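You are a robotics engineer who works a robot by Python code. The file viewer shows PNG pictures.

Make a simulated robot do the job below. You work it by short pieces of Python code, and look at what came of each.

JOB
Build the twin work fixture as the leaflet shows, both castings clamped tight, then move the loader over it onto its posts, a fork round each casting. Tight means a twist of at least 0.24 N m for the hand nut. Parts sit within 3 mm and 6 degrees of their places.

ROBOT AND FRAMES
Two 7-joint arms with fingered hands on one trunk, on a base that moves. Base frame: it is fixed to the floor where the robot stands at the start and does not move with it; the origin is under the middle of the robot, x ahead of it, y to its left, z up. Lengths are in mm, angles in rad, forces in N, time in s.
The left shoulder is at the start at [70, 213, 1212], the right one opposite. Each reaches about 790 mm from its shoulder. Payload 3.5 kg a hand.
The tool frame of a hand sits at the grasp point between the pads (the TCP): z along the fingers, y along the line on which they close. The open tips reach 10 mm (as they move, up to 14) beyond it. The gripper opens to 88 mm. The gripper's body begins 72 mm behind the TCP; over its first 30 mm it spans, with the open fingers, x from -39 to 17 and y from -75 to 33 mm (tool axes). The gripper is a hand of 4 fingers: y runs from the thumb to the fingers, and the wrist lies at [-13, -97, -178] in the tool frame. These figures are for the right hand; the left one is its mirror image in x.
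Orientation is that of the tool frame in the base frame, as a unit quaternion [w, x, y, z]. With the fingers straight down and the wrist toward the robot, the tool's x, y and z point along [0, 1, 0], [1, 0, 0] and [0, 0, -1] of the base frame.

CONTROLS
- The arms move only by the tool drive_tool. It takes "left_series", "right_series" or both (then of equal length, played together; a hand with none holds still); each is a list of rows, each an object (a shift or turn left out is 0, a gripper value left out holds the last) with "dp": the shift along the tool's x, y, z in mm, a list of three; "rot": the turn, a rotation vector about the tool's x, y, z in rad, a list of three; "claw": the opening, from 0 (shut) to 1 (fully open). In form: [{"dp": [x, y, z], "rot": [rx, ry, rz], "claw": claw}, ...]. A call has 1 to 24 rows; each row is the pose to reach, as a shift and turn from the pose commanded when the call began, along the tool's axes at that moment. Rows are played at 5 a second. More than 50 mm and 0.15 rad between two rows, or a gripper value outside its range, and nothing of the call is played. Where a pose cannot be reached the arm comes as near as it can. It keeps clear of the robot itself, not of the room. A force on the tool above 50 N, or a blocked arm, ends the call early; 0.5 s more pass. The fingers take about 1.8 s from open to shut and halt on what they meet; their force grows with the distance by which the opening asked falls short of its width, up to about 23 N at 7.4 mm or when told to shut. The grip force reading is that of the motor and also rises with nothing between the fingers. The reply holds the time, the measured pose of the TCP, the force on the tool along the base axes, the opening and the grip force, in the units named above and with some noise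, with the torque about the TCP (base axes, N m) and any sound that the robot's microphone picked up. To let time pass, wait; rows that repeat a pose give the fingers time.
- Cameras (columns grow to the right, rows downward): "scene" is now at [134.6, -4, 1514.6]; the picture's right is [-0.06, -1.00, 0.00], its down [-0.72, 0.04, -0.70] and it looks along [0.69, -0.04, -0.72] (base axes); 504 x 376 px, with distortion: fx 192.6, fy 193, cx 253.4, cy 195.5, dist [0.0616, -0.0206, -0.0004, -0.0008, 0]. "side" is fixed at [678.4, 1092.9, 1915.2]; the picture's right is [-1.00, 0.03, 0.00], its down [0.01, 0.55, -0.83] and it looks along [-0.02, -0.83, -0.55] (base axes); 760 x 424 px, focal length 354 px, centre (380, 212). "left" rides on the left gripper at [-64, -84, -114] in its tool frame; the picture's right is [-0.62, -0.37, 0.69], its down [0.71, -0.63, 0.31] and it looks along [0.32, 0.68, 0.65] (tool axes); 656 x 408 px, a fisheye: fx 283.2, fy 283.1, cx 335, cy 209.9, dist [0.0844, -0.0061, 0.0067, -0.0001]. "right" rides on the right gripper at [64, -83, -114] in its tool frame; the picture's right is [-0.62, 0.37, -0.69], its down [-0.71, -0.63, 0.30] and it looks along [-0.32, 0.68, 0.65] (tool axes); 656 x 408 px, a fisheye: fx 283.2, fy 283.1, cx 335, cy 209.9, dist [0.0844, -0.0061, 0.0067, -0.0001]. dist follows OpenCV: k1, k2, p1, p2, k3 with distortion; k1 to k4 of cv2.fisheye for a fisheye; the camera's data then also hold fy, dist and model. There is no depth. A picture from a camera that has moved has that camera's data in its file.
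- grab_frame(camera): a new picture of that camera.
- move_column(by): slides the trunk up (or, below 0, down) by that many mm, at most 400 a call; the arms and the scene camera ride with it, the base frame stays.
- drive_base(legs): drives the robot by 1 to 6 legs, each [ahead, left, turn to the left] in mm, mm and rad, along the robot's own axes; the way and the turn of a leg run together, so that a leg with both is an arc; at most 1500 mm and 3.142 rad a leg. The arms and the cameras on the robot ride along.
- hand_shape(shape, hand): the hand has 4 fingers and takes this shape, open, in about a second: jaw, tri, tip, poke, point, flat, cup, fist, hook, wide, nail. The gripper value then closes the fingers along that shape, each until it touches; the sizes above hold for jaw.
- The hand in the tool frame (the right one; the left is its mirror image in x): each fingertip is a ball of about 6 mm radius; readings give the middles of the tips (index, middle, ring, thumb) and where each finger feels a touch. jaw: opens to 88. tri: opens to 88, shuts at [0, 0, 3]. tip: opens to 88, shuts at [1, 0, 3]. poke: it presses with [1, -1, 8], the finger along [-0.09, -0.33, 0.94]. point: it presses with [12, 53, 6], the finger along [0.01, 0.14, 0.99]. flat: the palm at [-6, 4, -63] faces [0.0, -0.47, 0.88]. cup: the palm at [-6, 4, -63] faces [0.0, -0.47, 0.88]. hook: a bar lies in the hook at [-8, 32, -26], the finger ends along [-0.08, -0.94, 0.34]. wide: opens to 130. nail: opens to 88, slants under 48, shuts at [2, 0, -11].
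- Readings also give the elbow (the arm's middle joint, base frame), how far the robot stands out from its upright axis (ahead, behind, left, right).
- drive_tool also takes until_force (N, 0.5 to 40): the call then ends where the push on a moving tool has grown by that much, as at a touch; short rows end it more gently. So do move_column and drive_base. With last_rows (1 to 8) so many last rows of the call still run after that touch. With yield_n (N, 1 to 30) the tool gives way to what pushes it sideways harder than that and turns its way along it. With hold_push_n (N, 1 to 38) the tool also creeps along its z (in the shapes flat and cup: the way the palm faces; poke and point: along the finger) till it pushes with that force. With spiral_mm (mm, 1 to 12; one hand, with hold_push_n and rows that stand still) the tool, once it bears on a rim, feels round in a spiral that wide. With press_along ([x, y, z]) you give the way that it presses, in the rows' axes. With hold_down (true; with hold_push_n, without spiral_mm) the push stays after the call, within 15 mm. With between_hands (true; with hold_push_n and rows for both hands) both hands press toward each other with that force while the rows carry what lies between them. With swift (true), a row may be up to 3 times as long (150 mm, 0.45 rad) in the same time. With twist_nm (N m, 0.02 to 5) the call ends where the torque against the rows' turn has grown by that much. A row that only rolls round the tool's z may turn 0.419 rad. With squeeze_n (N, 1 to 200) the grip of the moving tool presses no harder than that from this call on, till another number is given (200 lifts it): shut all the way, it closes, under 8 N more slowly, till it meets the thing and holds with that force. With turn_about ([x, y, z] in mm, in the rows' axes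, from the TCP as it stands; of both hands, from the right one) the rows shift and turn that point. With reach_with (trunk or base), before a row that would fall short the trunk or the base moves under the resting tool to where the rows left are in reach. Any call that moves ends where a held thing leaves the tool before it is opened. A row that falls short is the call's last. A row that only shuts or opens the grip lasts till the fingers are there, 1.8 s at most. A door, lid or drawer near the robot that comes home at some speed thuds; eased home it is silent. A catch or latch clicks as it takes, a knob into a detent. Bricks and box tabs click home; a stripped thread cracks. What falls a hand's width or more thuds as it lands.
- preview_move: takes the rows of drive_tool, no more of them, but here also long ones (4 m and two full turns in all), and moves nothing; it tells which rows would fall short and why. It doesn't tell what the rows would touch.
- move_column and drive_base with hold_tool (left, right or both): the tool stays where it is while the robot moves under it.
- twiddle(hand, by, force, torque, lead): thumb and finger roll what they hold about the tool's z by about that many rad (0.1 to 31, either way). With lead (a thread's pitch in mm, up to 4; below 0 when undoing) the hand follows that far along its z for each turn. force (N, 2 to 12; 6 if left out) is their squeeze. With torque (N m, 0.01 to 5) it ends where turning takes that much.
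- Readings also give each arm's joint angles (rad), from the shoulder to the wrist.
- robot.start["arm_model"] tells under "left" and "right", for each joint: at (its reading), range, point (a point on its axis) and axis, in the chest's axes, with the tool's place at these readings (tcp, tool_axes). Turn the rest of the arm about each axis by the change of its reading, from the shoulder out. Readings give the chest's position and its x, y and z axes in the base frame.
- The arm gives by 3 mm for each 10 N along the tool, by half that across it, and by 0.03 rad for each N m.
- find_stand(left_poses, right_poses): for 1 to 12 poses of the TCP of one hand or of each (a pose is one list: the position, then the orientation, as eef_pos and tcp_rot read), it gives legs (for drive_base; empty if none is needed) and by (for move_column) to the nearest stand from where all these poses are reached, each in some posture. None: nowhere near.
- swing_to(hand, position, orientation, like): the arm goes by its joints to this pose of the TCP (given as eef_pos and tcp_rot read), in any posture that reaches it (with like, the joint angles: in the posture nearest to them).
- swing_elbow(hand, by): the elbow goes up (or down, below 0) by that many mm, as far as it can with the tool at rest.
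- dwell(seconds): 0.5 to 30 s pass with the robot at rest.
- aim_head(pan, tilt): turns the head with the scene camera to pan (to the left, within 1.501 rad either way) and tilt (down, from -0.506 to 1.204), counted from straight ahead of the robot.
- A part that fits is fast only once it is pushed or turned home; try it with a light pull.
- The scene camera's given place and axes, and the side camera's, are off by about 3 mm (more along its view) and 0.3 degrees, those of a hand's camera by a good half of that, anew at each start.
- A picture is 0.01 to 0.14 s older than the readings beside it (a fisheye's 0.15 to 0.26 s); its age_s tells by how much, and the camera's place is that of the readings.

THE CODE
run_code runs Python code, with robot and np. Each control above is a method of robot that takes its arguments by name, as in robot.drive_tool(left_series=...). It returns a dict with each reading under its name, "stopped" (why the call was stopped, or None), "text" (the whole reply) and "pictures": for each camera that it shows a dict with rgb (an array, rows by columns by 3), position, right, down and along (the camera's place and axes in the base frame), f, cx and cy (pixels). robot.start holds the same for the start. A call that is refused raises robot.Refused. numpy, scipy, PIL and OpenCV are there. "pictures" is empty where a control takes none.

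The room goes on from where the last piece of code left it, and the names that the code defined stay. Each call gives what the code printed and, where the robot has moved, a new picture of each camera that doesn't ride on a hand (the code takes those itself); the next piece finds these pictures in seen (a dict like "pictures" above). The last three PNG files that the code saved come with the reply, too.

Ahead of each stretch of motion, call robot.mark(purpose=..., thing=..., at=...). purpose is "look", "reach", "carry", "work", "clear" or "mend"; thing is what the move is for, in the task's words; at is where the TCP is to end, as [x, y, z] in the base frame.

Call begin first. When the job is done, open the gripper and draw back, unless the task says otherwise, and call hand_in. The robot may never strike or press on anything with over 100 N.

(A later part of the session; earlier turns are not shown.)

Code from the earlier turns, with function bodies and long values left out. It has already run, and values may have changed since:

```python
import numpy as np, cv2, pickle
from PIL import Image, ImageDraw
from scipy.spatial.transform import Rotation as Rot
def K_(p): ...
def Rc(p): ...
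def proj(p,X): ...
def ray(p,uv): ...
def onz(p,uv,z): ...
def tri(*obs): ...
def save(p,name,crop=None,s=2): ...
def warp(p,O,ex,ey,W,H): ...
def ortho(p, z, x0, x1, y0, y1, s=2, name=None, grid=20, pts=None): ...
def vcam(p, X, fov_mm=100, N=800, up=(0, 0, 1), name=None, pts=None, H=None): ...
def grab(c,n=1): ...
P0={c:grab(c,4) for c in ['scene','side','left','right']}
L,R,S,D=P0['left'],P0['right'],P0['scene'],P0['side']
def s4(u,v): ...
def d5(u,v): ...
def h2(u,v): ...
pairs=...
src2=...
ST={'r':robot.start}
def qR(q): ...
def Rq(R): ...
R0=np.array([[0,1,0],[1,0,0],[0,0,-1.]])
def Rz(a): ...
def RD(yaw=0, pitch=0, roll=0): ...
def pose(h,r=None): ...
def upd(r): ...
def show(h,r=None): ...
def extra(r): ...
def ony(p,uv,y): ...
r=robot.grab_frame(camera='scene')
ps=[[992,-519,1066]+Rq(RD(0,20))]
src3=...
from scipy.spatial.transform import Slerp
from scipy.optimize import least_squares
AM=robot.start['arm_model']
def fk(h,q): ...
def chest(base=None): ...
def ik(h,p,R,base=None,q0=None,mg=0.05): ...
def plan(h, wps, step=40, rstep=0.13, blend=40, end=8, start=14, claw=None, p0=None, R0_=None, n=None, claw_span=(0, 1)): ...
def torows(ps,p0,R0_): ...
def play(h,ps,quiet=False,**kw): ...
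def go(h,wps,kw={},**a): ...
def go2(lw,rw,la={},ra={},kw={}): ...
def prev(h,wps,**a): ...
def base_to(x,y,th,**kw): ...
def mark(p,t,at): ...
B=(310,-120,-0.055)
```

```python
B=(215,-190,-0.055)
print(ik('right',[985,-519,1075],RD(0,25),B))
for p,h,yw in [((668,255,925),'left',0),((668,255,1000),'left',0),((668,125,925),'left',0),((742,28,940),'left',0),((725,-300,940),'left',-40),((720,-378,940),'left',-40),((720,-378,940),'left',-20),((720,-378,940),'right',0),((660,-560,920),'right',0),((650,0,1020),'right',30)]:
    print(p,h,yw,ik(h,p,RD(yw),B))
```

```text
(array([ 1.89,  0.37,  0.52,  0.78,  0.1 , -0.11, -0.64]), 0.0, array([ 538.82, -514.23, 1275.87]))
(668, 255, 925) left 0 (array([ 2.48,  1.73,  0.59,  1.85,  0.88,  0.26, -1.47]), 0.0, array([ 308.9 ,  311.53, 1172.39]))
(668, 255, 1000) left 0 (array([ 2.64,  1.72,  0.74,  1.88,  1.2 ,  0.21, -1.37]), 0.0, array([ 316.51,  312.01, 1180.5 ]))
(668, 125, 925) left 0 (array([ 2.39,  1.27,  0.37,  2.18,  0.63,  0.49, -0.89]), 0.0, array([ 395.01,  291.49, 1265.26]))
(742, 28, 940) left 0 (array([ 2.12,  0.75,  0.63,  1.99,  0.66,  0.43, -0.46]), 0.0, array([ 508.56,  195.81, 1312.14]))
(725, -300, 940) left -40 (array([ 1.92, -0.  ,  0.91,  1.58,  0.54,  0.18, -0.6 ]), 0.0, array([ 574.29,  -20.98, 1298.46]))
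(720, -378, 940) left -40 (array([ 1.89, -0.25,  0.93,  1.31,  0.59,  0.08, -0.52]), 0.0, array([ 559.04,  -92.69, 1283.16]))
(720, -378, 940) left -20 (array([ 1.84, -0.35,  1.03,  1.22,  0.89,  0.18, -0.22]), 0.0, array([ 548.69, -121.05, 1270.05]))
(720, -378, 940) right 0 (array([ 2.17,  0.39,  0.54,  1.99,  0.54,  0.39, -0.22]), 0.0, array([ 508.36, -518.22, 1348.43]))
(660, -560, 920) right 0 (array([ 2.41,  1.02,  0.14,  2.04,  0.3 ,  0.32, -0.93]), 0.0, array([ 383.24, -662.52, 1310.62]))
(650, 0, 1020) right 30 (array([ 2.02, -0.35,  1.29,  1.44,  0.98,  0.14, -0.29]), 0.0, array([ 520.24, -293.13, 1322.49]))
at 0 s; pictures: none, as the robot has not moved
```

```python
CAMT={}
for h in ['left','right']:
    p,Rr=pose(h,robot.start); c=P0[h]
    CAMT[h]=(Rr.T@(c['position']-p),Rc(c)@Rr); print(CAMT[h])
def simcam(h,p,Rr):
    c=dict(P0[h]); t,A=CAMT[h]; c['position']=np.array(p)+Rr@t; M=A@Rr.T; c['right'],c['down'],c['along']=M; return c
TL=np.array([1180,-264,1148.]);BL=np.array([1031,-254,891.]);BR=np.array([1003,-673,891.]);TR=TL+BR-BL
def simview(h,p,Rr,polys,name):
    c=simcam(h,p,Rr); im=Image.fromarray(P0[h]['rgb']); d=ImageDraw.Draw(im)
    for poly in polys:
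        q=np.concatenate([np.linspace(poly[i],poly[(i+1)%len(poly)],10) for i in range(len(poly))])
        d.line([tuple(x) for x in proj(c,q)],fill=(255,0,0),width=2)
    return im
ims=[simview('right',p,Rr,[[TL,TR,BR,BL]],'') for p,Rr in [([965,-560,1085],RD(0,22)),([950,-600,1080],RD(-10,20)),([930,-600,1090],RD(-5,10)),([930,-600,1060],RD(0,15,-10))]]
W=Image.new('RGB',(1312,816))
for i,im in enumerate(ims): W.paste(im,(656*(i%2),408*(i//2)))
W.save('sim.png')
mark('look','leaflet',[755,-362,1193])
base_to(220,-190,-0.055); show('left'); show('right')
```

```text
(array([ -66.04,  -84.46, -113.47]), array([[-0.62, -0.37,  0.69],
       [ 0.71, -0.63,  0.31],
       [ 0.32,  0.68,  0.65]]))
(array([  64.1 ,  -81.42, -113.47]), array([[-0.62,  0.37, -0.69],
       [-0.71, -0.63,  0.31],
       [-0.33,  0.69,  0.65]]))
base [216.4, -191.2, -0.062] None
left t 2.6 pos [ 708.    76.5 1257.9] yaw -3.2 z [-0.001, -0.001, -1.0] F [-0.1, -0.6, 0.9] M [0.01, 0.04, 0.0] w 87.4 gf 0.1 stop None
right t 2.6 pos [ 749.4 -366.6 1193.5] yaw -3.2 z [-0.001, -0.001, -1.0] F [0.1, -0.4, 0.6] M [0.01, -0.03, 0.01] w 87.6 gf 0.1 stop None
at 3 s; pictures: scene, side, sim.png
```

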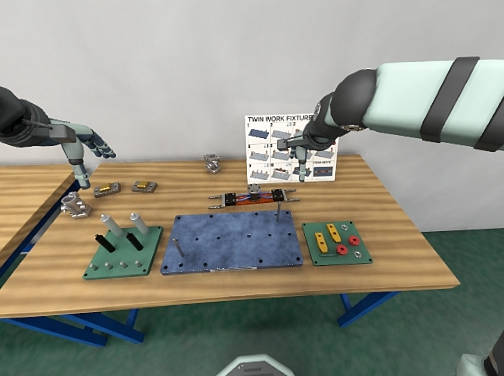

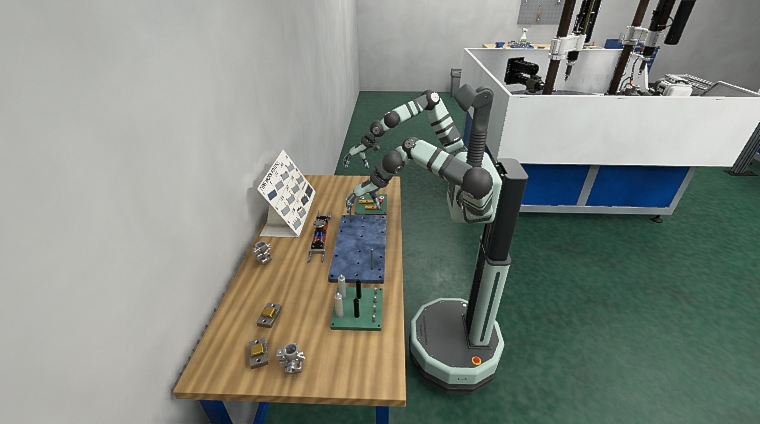

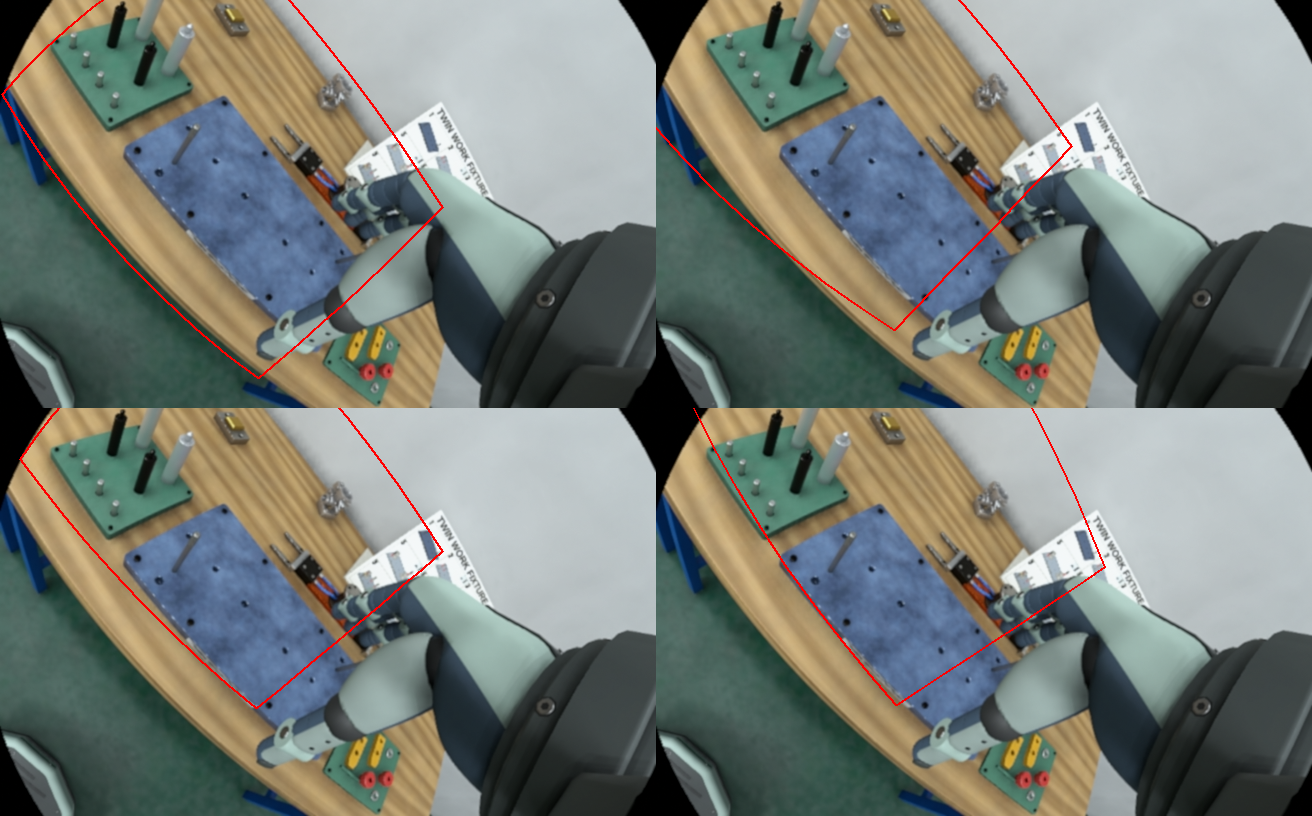

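```python
P1={c:grab(c,4) for c in ['scene','side','left','right']}
save(P1['left'],'l.png'); save(P1['right'],'r.png')
prev('right',[([960,-545,1090],RD(0,22))])
mark('look','leaflet',[960,-545,1090])
go('right',[([960,-545,1090],RD(0,22))])
LF=grab('right',8)
ex=(BR-BL)/np.linalg.norm(BR-BL); ey=(BL-TL)/np.linalg.norm(BL-TL)
Image.fromarray(warp(LF,TL-15*ex-15*ey,ex/3.5,ey/3.5,1600,1150)).save('leaf.png')
```

```text
11 every row is in reach
right fingertips at the last pose, as now bent (base frame): [[1004.0, -540.0, 1106.0], [1005.0, -554.0, 1106.0], [1004.0, -568.0, 1108.0], [912.0, -544.0, 1070.0]]
right t 6.0 pos [ 959.1 -544.2 1090.9] yaw 0.1 z [0.369, -0.003, -0.929] F [0.4, -1.1, 0.4] M [0.02, 0.04, -0.02] w 87.8 gf 0.0 stop None
  > right joints allow a turn about the tool's z of: [0.873, -0.524]
at 6 s; pictures: scene, side, l.png, r.png, leaf.png
```

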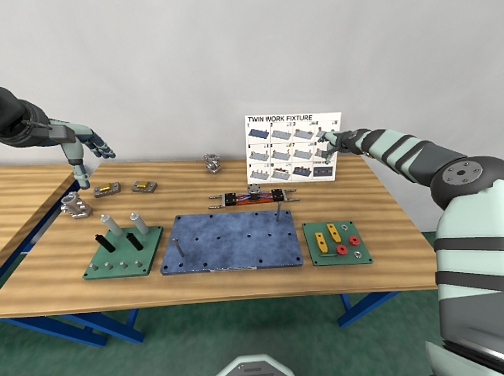

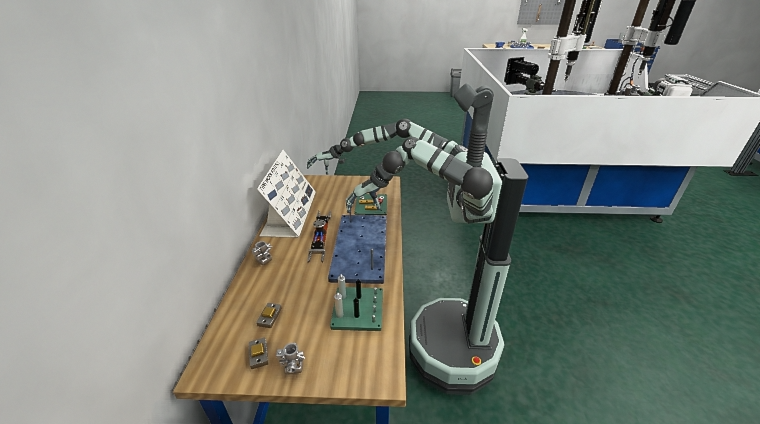

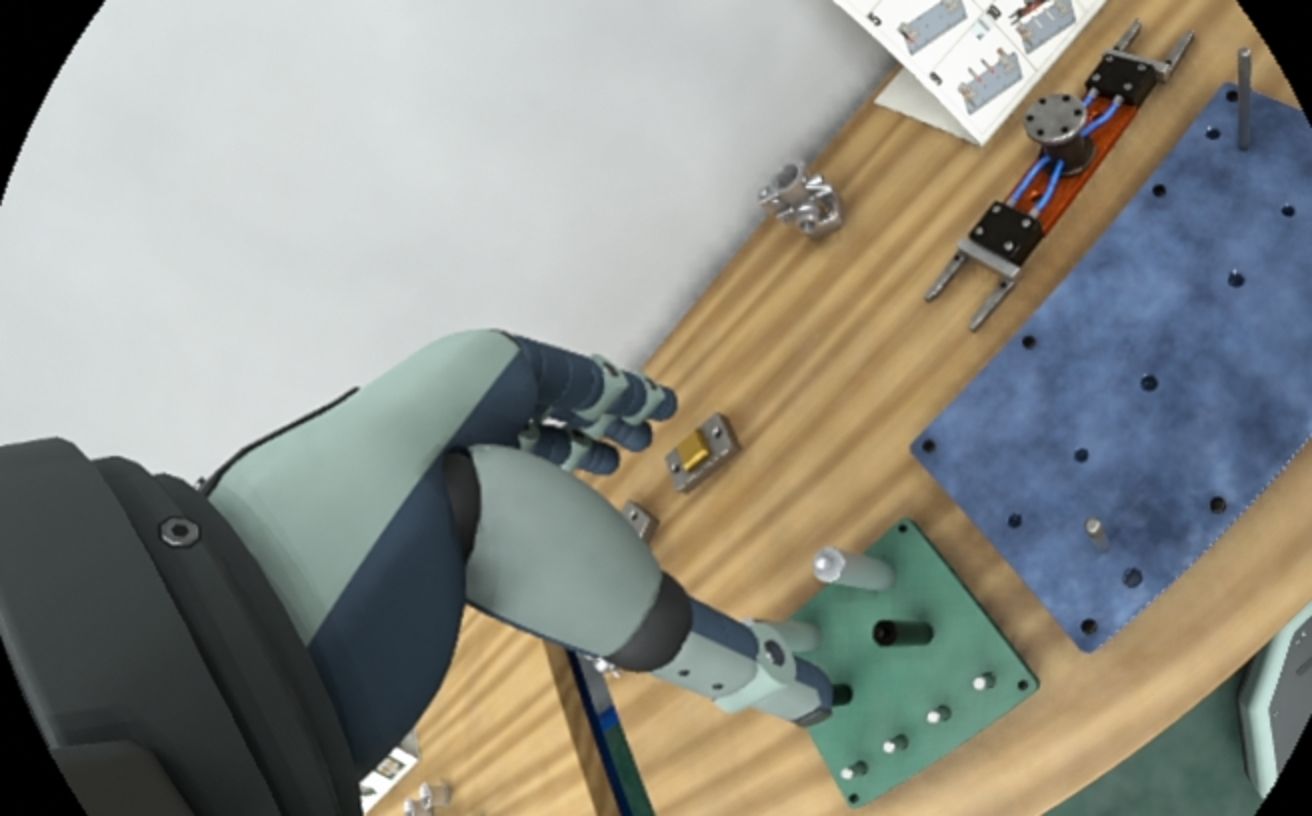

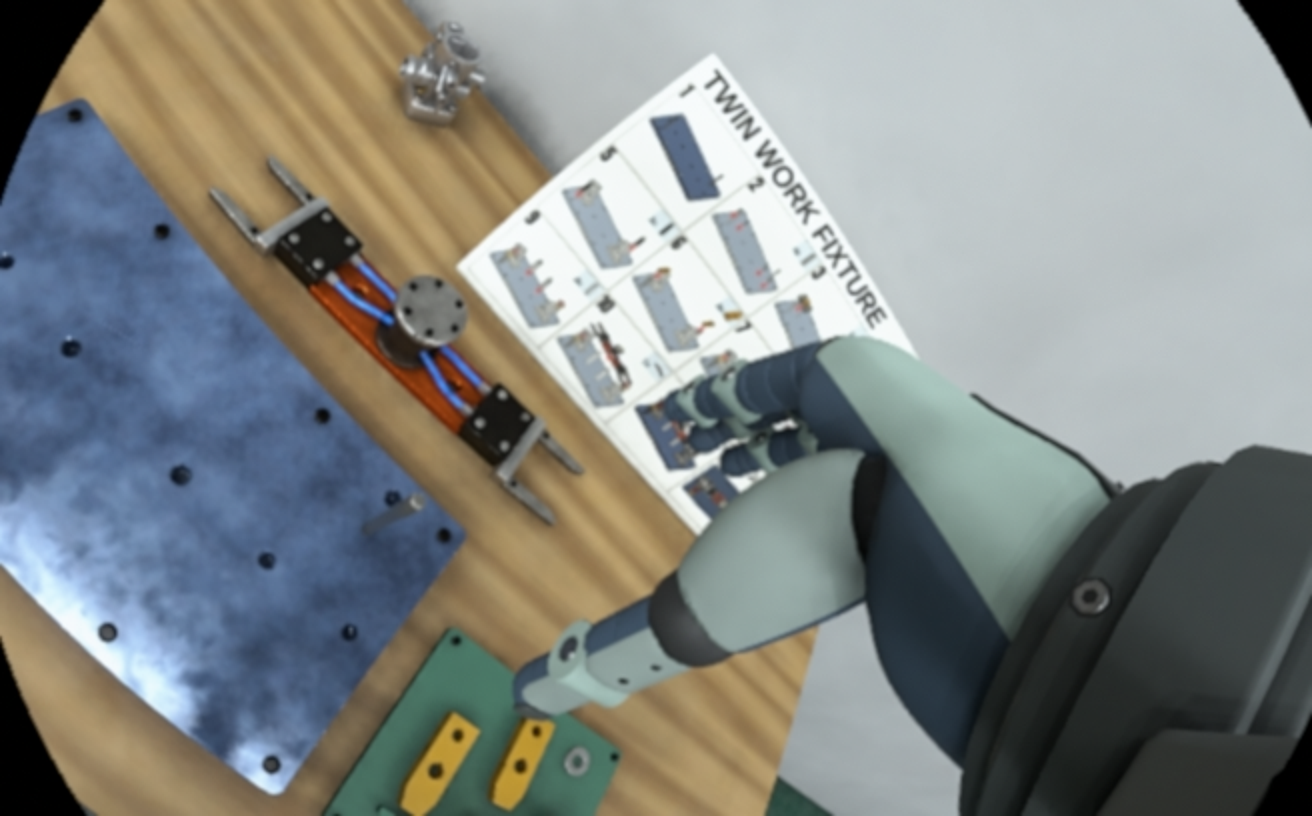

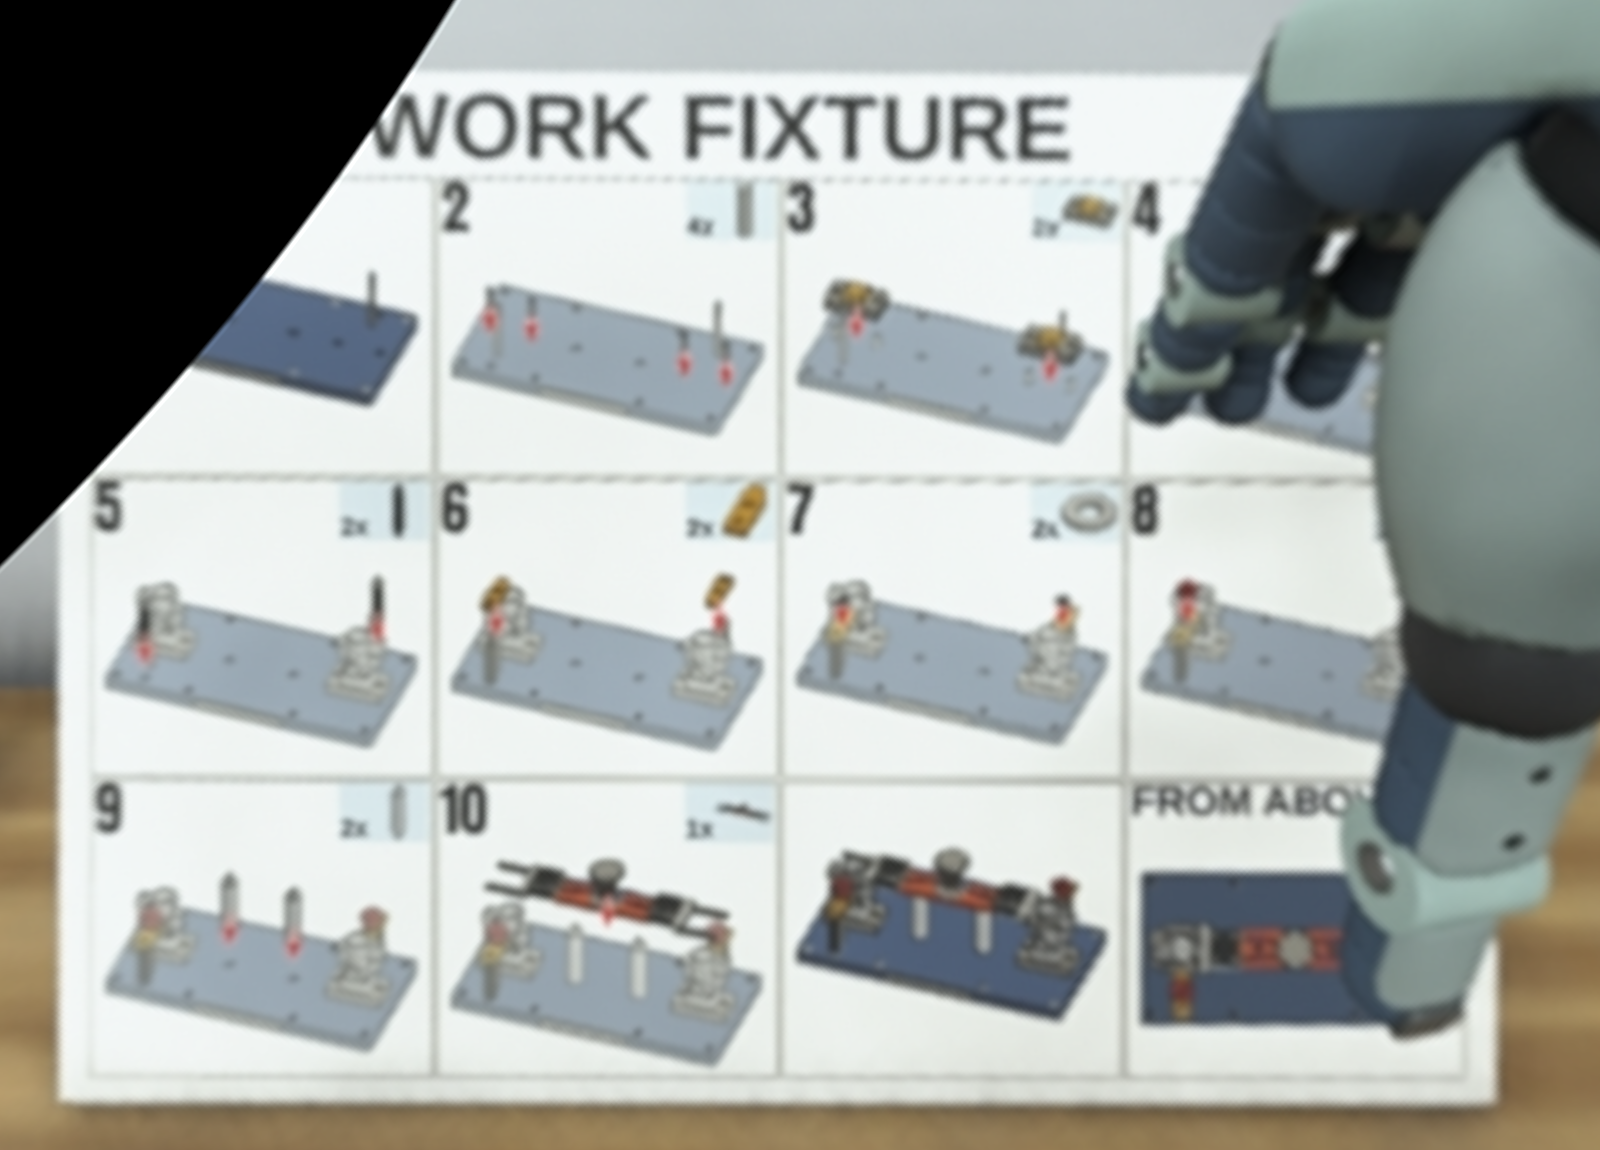

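```python
def grabf(c,n=8):
    ps=[robot.grab_frame(camera=c)['pictures'][c] for i in range(n)]
    p=dict(ps[-1]); p['f32']=np.mean([q['rgb'].astype(np.float32) for q in ps],0); p['rgb']=p['f32'].round().astype(np.uint8)
    for k in ['position','right','down','along']: p[k]=np.mean([q[k] for q in ps],0)
    return p
def sharp(p,sig=1.0,it=15):
    a=p.get('f32',p['rgb']).astype(np.float32)+5; e=a.copy()
    for i in range(it):
        e*=cv2.GaussianBlur(a/cv2.GaussianBlur(e,(0,0),sig),(0,0),sig)
    q=dict(p); q['rgb']=np.clip(e-5,0,255).astype(np.uint8); return q
LF=grabf('right',16)
Image.fromarray(warp(sharp(LF,1.0,30),TL+200*ex+200*ey,ex/7,ey/7,1500,700)).save('leaf.png')
# hand mask of the right camera
mask=np.zeros((408,656),np.uint8)
cv2.fillPoly(mask,[np.array([(660,395),(830,330),(900,335),(1120,470),(1312,440),(1312,816),(960,816),(870,610),(700,680),(520,730),(505,680),(650,590),(690,530),(710,490)])//2],1)
cv2.circle(mask2:=np.ones((408,656),np.uint8),(335,210),335,0,-1); mask|=mask2; mask[:4]=1; mask[-4:]=1
dist=cv2.distanceTransform(1-mask,cv2.DIST_L2,5)
nrm=np.cross(ey,ex); print(nrm)
handpts=np.array([[x,y,z] for x in(-30,12) for y,z in((-57,9),(60,9),(65,-30),(40,-80),(-50,-50))]+[[64,-83,-114],[85,-83,-100]],float)
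def LP(u,v): return TL+u*ex+v*ey
def score(x,panels):
    p=x[:3]; Rr=RD(*x[3:]); c=simcam('right',p,Rr); pen=0
    H=p+handpts@Rr.T
    d=(H-TL)@nrm; u=(H-TL)@ex
    cl=np.where(u>420,np.hypot(np.maximum(d,0),u-420),d)
    pen+=np.sum(np.maximum(0,40-cl))+np.sum(np.maximum(0,960-H[:,2]))
    res=[]
    for (u,v) in panels:
        uv=proj(c,[LP(u,v),LP(u+1,v),LP(u,v+1)]); J=np.array([uv[1]-uv[0],uv[2]-uv[0]]); res.append(np.linalg.svd(J)[1][1])
        i,j=np.clip(uv[0],0,[655,407]).astype(int); pen+=max(0,12-dist[j,i])+0.1*np.abs(np.clip(uv[0],0,[655,407])-uv[0]).sum()
    return -100*min(res)+5*pen+0.1*np.abs(x[3:]).sum(),res
from scipy.optimize import differential_evolution
pan=[(318,260),(405,260),(230,240),(300,260),(318,85),(400,100)]
for pn in [pan,pan[:2]]:
    o=differential_evolution(lambda x:score(x,pn)[0],[(850,1050),(-750,-500),(950,1200),(-60,20),(-10,40),(-40,40)],maxiter=60,popsize=10,seed=1,tol=1e-3,polish=False)
    print(o.x,score(o.x,pn),ik('right',o.x[:3],RD(*o.x[3:])))
print(score(np.array([960,-545,1090,0,22,0.]),pan))
```

```text
[-0.86  0.06  0.5 ]
[1018.5  -665.79 1066.8    -2.36   32.96    0.13] (np.float64(-113.60983381029854), [np.float64(1.2773862449557551), np.float64(1.178259901332111), np.float64(1.1739403491601978), np.float64(1.265767258870551), np.float64(1.2120680814929794), np.float64(1.171549606189586)]) (array([ 1.54,  0.44,  0.96,  0.2 ,  0.  , -0.29, -1.03]), 30.0, array([ 542.91, -530.61, 1184.34]))
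[1005.04 -727.51 1004.22    8.44   34.98  -30.27] (np.float64(-182.89488041090584), [np.float64(1.9107746634635414), np.float64(1.9097308748881305)]) (array([ 1.32,  0.47,  1.77,  0.2 , -0.  , -0.04, -2.15]), 32.6, array([ 534.89, -533.99, 1146.48]))
(np.float64(111.19813206341992), [np.float64(0.854075979343435), np.float64(0.7100186793658008), np.float64(0.9596012922785642), np.float64(0.8777191859256694), np.float64(0.8775128925099835), np.float64(0.7438057267416971)])
at 6 s; pictures: leaf.png
```

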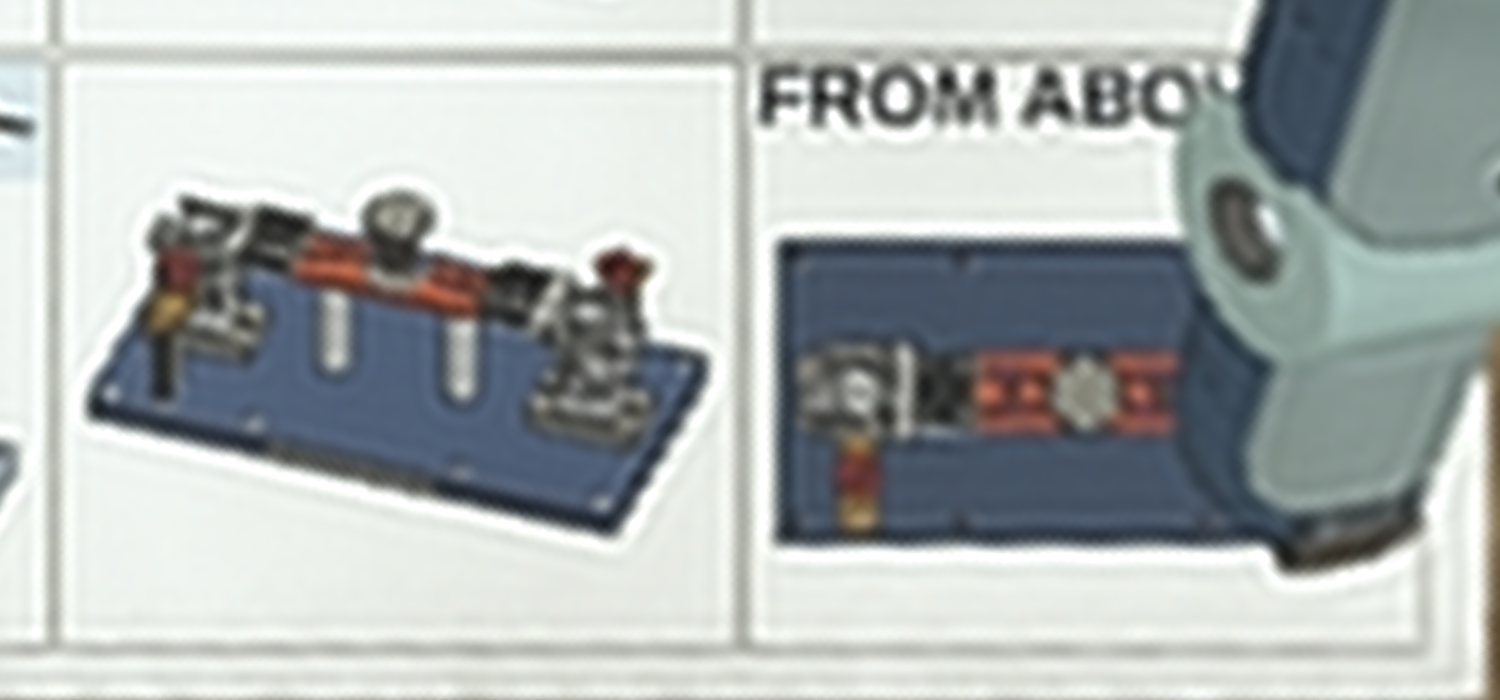

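```python
c_,C_=chest(); sh=C_@np.array([66.8,-213.7,0.2])+c_
def sc2(x,pn):
    Rr=RD(*x[3:]); w=x[:3]+Rr@np.array([-13,-97,-178.])
    return score(x,pn)[0]+3*max(0,np.linalg.norm(w-sh)-556)
p,Rr=pose('right'); print(np.linalg.norm(p+Rr@np.array([-13,-97,-178.])-sh),ST['r']['right_joint angles'])
for pn in [pan,pan[:4]]:
    o=differential_evolution(lambda x:sc2(x,pn),[(850,1100),(-750,-500),(950,1200),(-60,20),(-10,60),(-40,40)],maxiter=80,popsize=10,seed=1,tol=1e-3,polish=False)
    print(o.x,np.array(score(o.x,pn)[1]),ik('right',o.x[:3],RD(*o.x[3:])))
```

```text
550.0454671261245 [2.035, 0.466, 0.489, 0.976, 0.148, -0.115, -0.682]
[ 927.12 -686.28 1042.9   -25.21   21.89    5.8 ] [1.13 1.01 1.13 1.14 1.09 1.  ] (array([ 1.93,  0.61,  0.49,  0.89,  0.24,  0.02, -0.52]), 0.0, array([ 506.89, -581.78, 1273.79]))
[ 965.27 -658.68 1042.81   19.8    48.4   -38.99] [1.62 1.38 1.4  1.63] (array([ 1.71,  0.52,  0.23,  0.84, -0.44,  0.6 , -0.99]), 0.0, array([ 525.57, -565.92, 1217.86]))
at 6 s; pictures: none, as the robot has not moved
```

```python
x=np.array([968,-662,1055,15,44,-28.])
print(score(x,pan),ik('right',x[:3],RD(*x[3:])))
c=simcam('right',x[:3],RD(*x[3:])); print(proj(c,[LP(*q) for q in pan]))
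t=prev('right',[(x[:3],RD(*x[3:]))])
if 'every row' in t:
    mark('look','leaflet',x[:3]); go('right',[(x[:3],RD(*x[3:]))])
    LF2=grabf('right',16); s2=sharp(LF2,1.0,20)
    Image.fromarray(warp(s2,TL+200*ex+200*ey,ex/7,ey/7,1500,700)).save('leaf.png')
    Image.fromarray(warp(s2,TL+200*ex+30*ey,ex/7,ey/7,1500,1250)).save('leaf2.png')
    save(LF2,'r.png')
```

```text
(np.float64(-75.6846775278671), [np.float64(1.4564558599062027), np.float64(1.3105158569112714), np.float64(1.2857461713597929), np.float64(1.4523667263948268), np.float64(0.8536682025115745), np.float64(0.8438467752786709)]) (array([ 1.76,  0.58,  0.33,  0.81, -0.39,  0.34, -0.98]), 0.0, array([ 517.1 , -577.92, 1230.42]))
[[ 77.12 187.82]
 [136.62 295.57]
 [ 61.39  62.13]
 [ 66.49 163.64]
 [270.92 111.93]
 [289.92 196.15]]
8 every row is in reach
right fingertips at the last pose, as now bent (base frame): [[1003.0, -649.0, 1085.0], [1003.0, -662.0, 1089.0], [999.0, -675.0, 1096.0], [933.0, -672.0, 1018.0]]
right t 8.1 pos [ 968.2 -663.3 1053.2] yaw 15.0 z [0.719, -0.293, -0.63] F [0.4, 0.1, -0.3] M [0.01, 0.01, -0.01] w 87.8 gf 0.0 stop None
  > right joints allow a turn about the tool's z of: [1.571, -0.524]
at 8 s; pictures: scene, side, leaf.png, leaf2.png, r.png
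```

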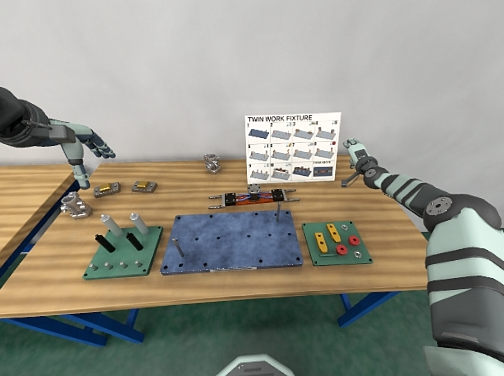

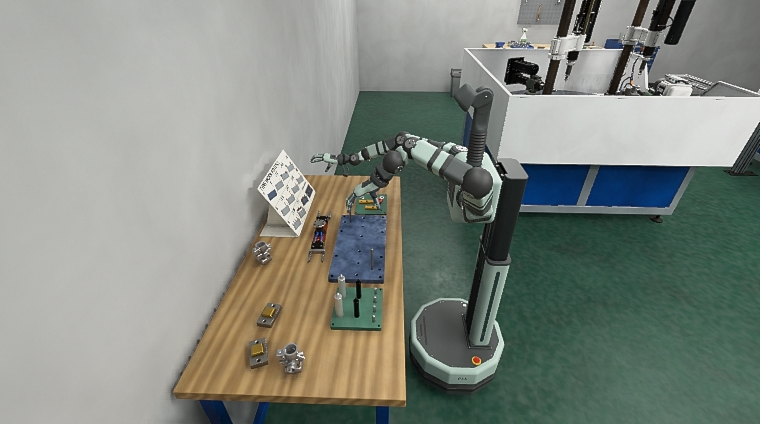

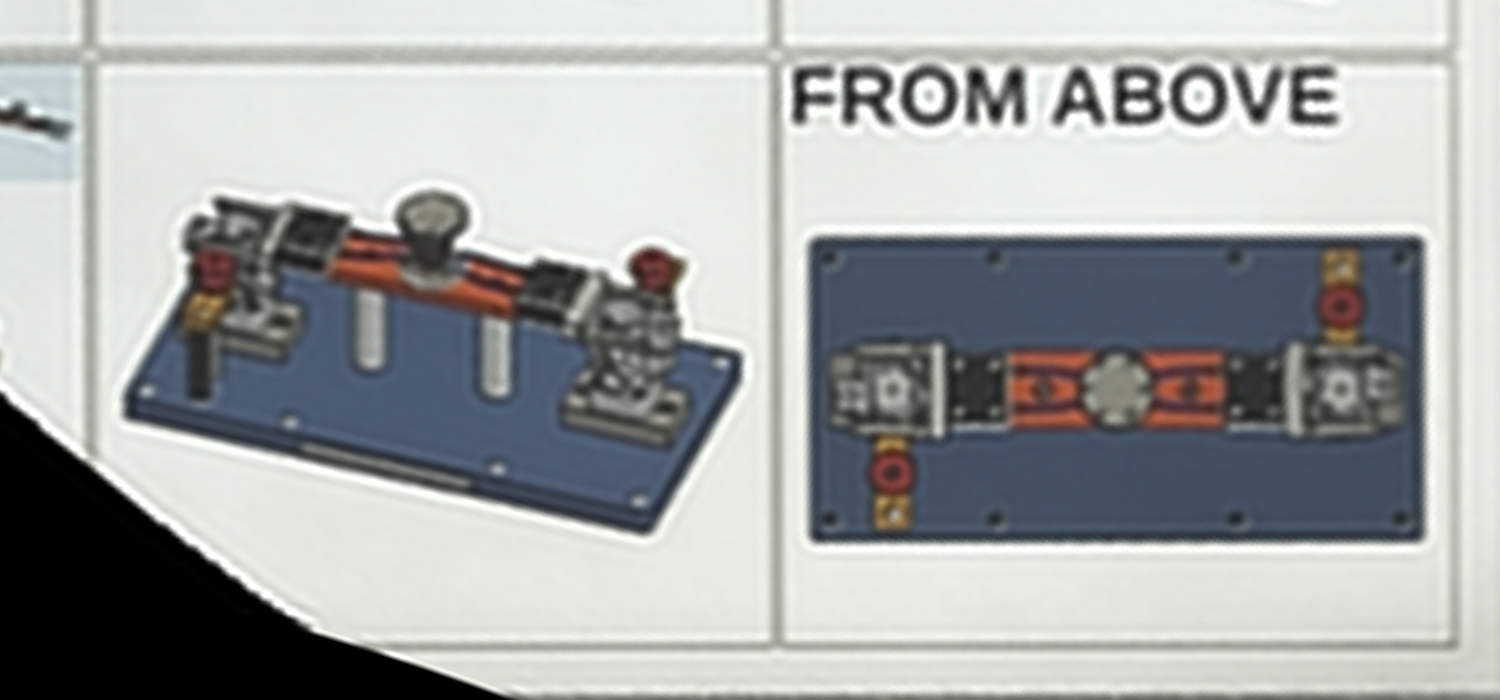

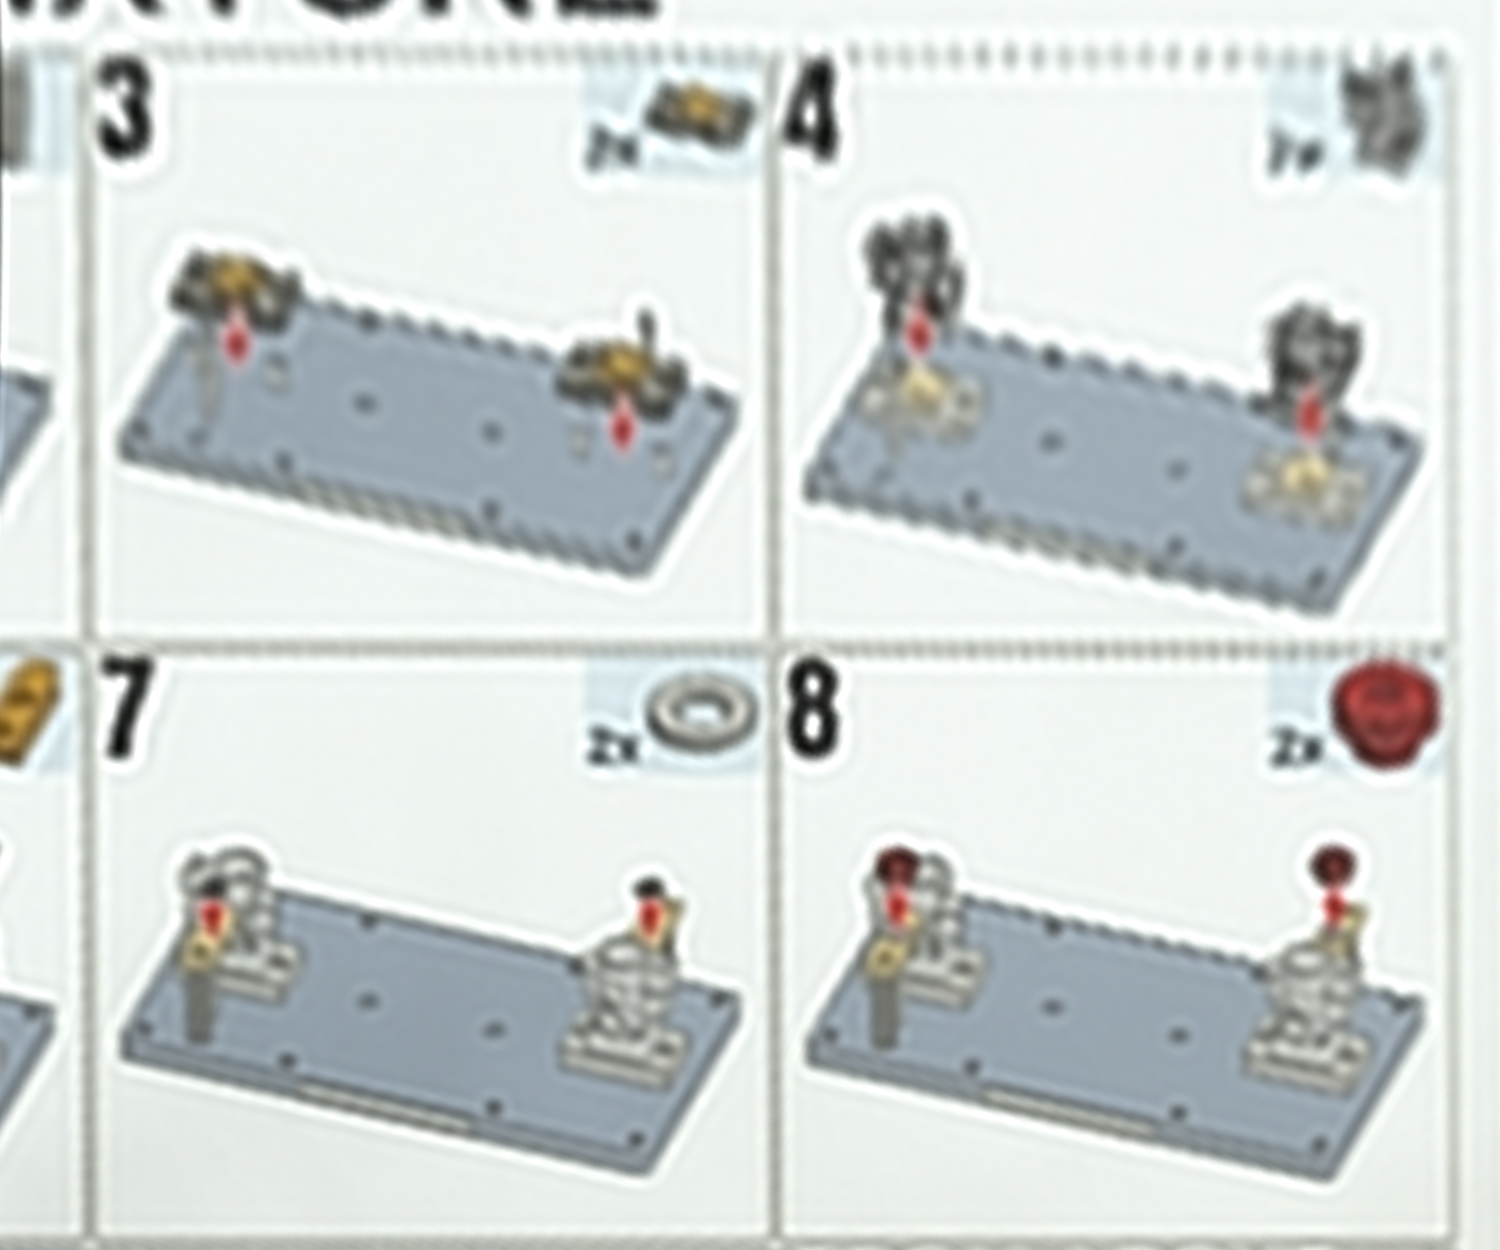

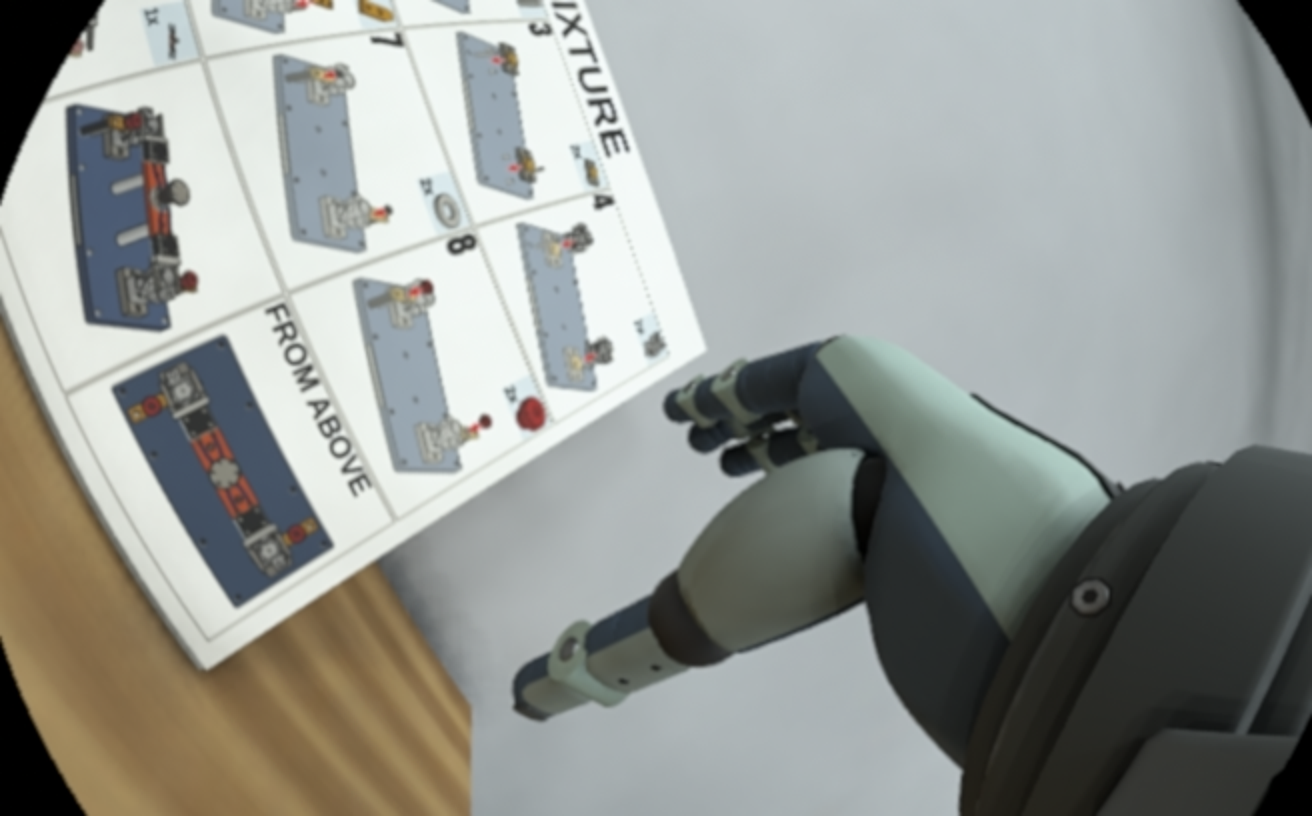

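```python
Image.fromarray(np.hstack([warp(s2,TL+312*ex+238*ey,ex/22,ey/22,800,900),warp(s2,TL+372*ex+230*ey,ex/22,ey/22,800,900)])).save('leaf.png')
Image.fromarray(np.hstack([warp(s2,TL+217*ex+222*ey,ex/20,ey/20,800,900),warp(s2,TL+270*ex+228*ey,ex/20,ey/20,800,900)])).save('leaf2.png')
for h in ['left','right']:
    for i in range(3):
        c=robot.grab_frame(camera=h); q=c['pictures'][h]; p,Rr=pose(h)
        print(h,q['position'],Rr.T@(q['position']-p),q['along'].tolist())
print(c['text'],c['taken'])
print(ST['r']['text'])
pickle.dump((P0,P1,LF,LF2),open('/workdir/pics0.pkl','wb'))
```

```text
left [ 621.9   15.2 1372. ] [ -65.91  -82.27 -113.99] [0.7003, 0.2849, -0.6546]
left [ 621.9   15.2 1372. ] [ -65.91  -82.27 -113.99] [0.7003, 0.2849, -0.6546]
left [ 621.9   15.2 1372. ] [ -65.91  -82.27 -113.99] [0.7003, 0.2849, -0.6546]
right [ 834.8 -584.9 1046.3] [  64.07  -82.26 -114.54] [0.9133, -0.3681, 0.1742]
right [ 834.8 -584.9 1046.3] [  64.07  -82.26 -114.54] [0.9133, -0.3681, 0.1742]
right [ 834.8 -584.9 1046.3] [  64.07  -82.26 -114.54] [0.9133, -0.3681, 0.1742]
taken 
clock: 8.1
left_eef_pos: [707.6, 76.2, 1257.8]
left_tcp_rot: [0.0, 0.727, 0.687, -0.001]
left_wrist_force: [0.0, 0.6, 0.6]
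left_moment: [0.03, 0.0, -0.03]
left_grip_width: 87.4
left_finger_force: 0.0
left_shape: jaw
left_fingertips: [[-4.7, 49.0, 2.9], [8.8, 49.7, 3.1], [22.5, 50.3, 0.0], [0.3, -49.6, 0.9]]
left_joint angles: [2.93, 0.791, 0.73, 1.794, 1.18, -0.403, -0.695]
left_elbow: [375.9, 211.9, 1426.6]
right_eef_pos: [968.2, -663.3, 1053.2]
right_tcp_rot: [0.401, 0.619, 0.657, 0.155]
right_wrist_force: [0.4, 0.1, -0.3]
right_moment: [0.01, 0.01, -0.01]
right_grip_width: 87.8
right_finger_force: 0.0
right_shape: jaw
right_fingertips: [[5.2, 49.5, 2.5], [-9.3, 50.2, 3.2], [-23.6, 50.1, 0.4], [0.4, -49.8, 1.6]]
right_joint angles: [1.761, 0.59, 0.321, 0.827, -0.407, 0.351, -0.984]
right_elbow: [513.2, -580.8, 1230.9]
right joints allow a turn about the tool's z of: [1.571, -0.524]
trunk travel left (down, up): [-775.0, 65.0]
robot x, y, heading: [216.3, -191.2, -0.062]
stands out: [823.0, 265.0, 487.0, 482.0]
chest position: [218.3, -192.3, 1211.1]
chest axes: [[0.9984, -0.0564, -0.0033], [0.0564, 0.9984, 0.0002], [0.0033, -0.0004, 1.0]]
head pan, tilt: [-0.061, 0.798]
at 8 s; pictures: leaf.png, leaf2.png
```

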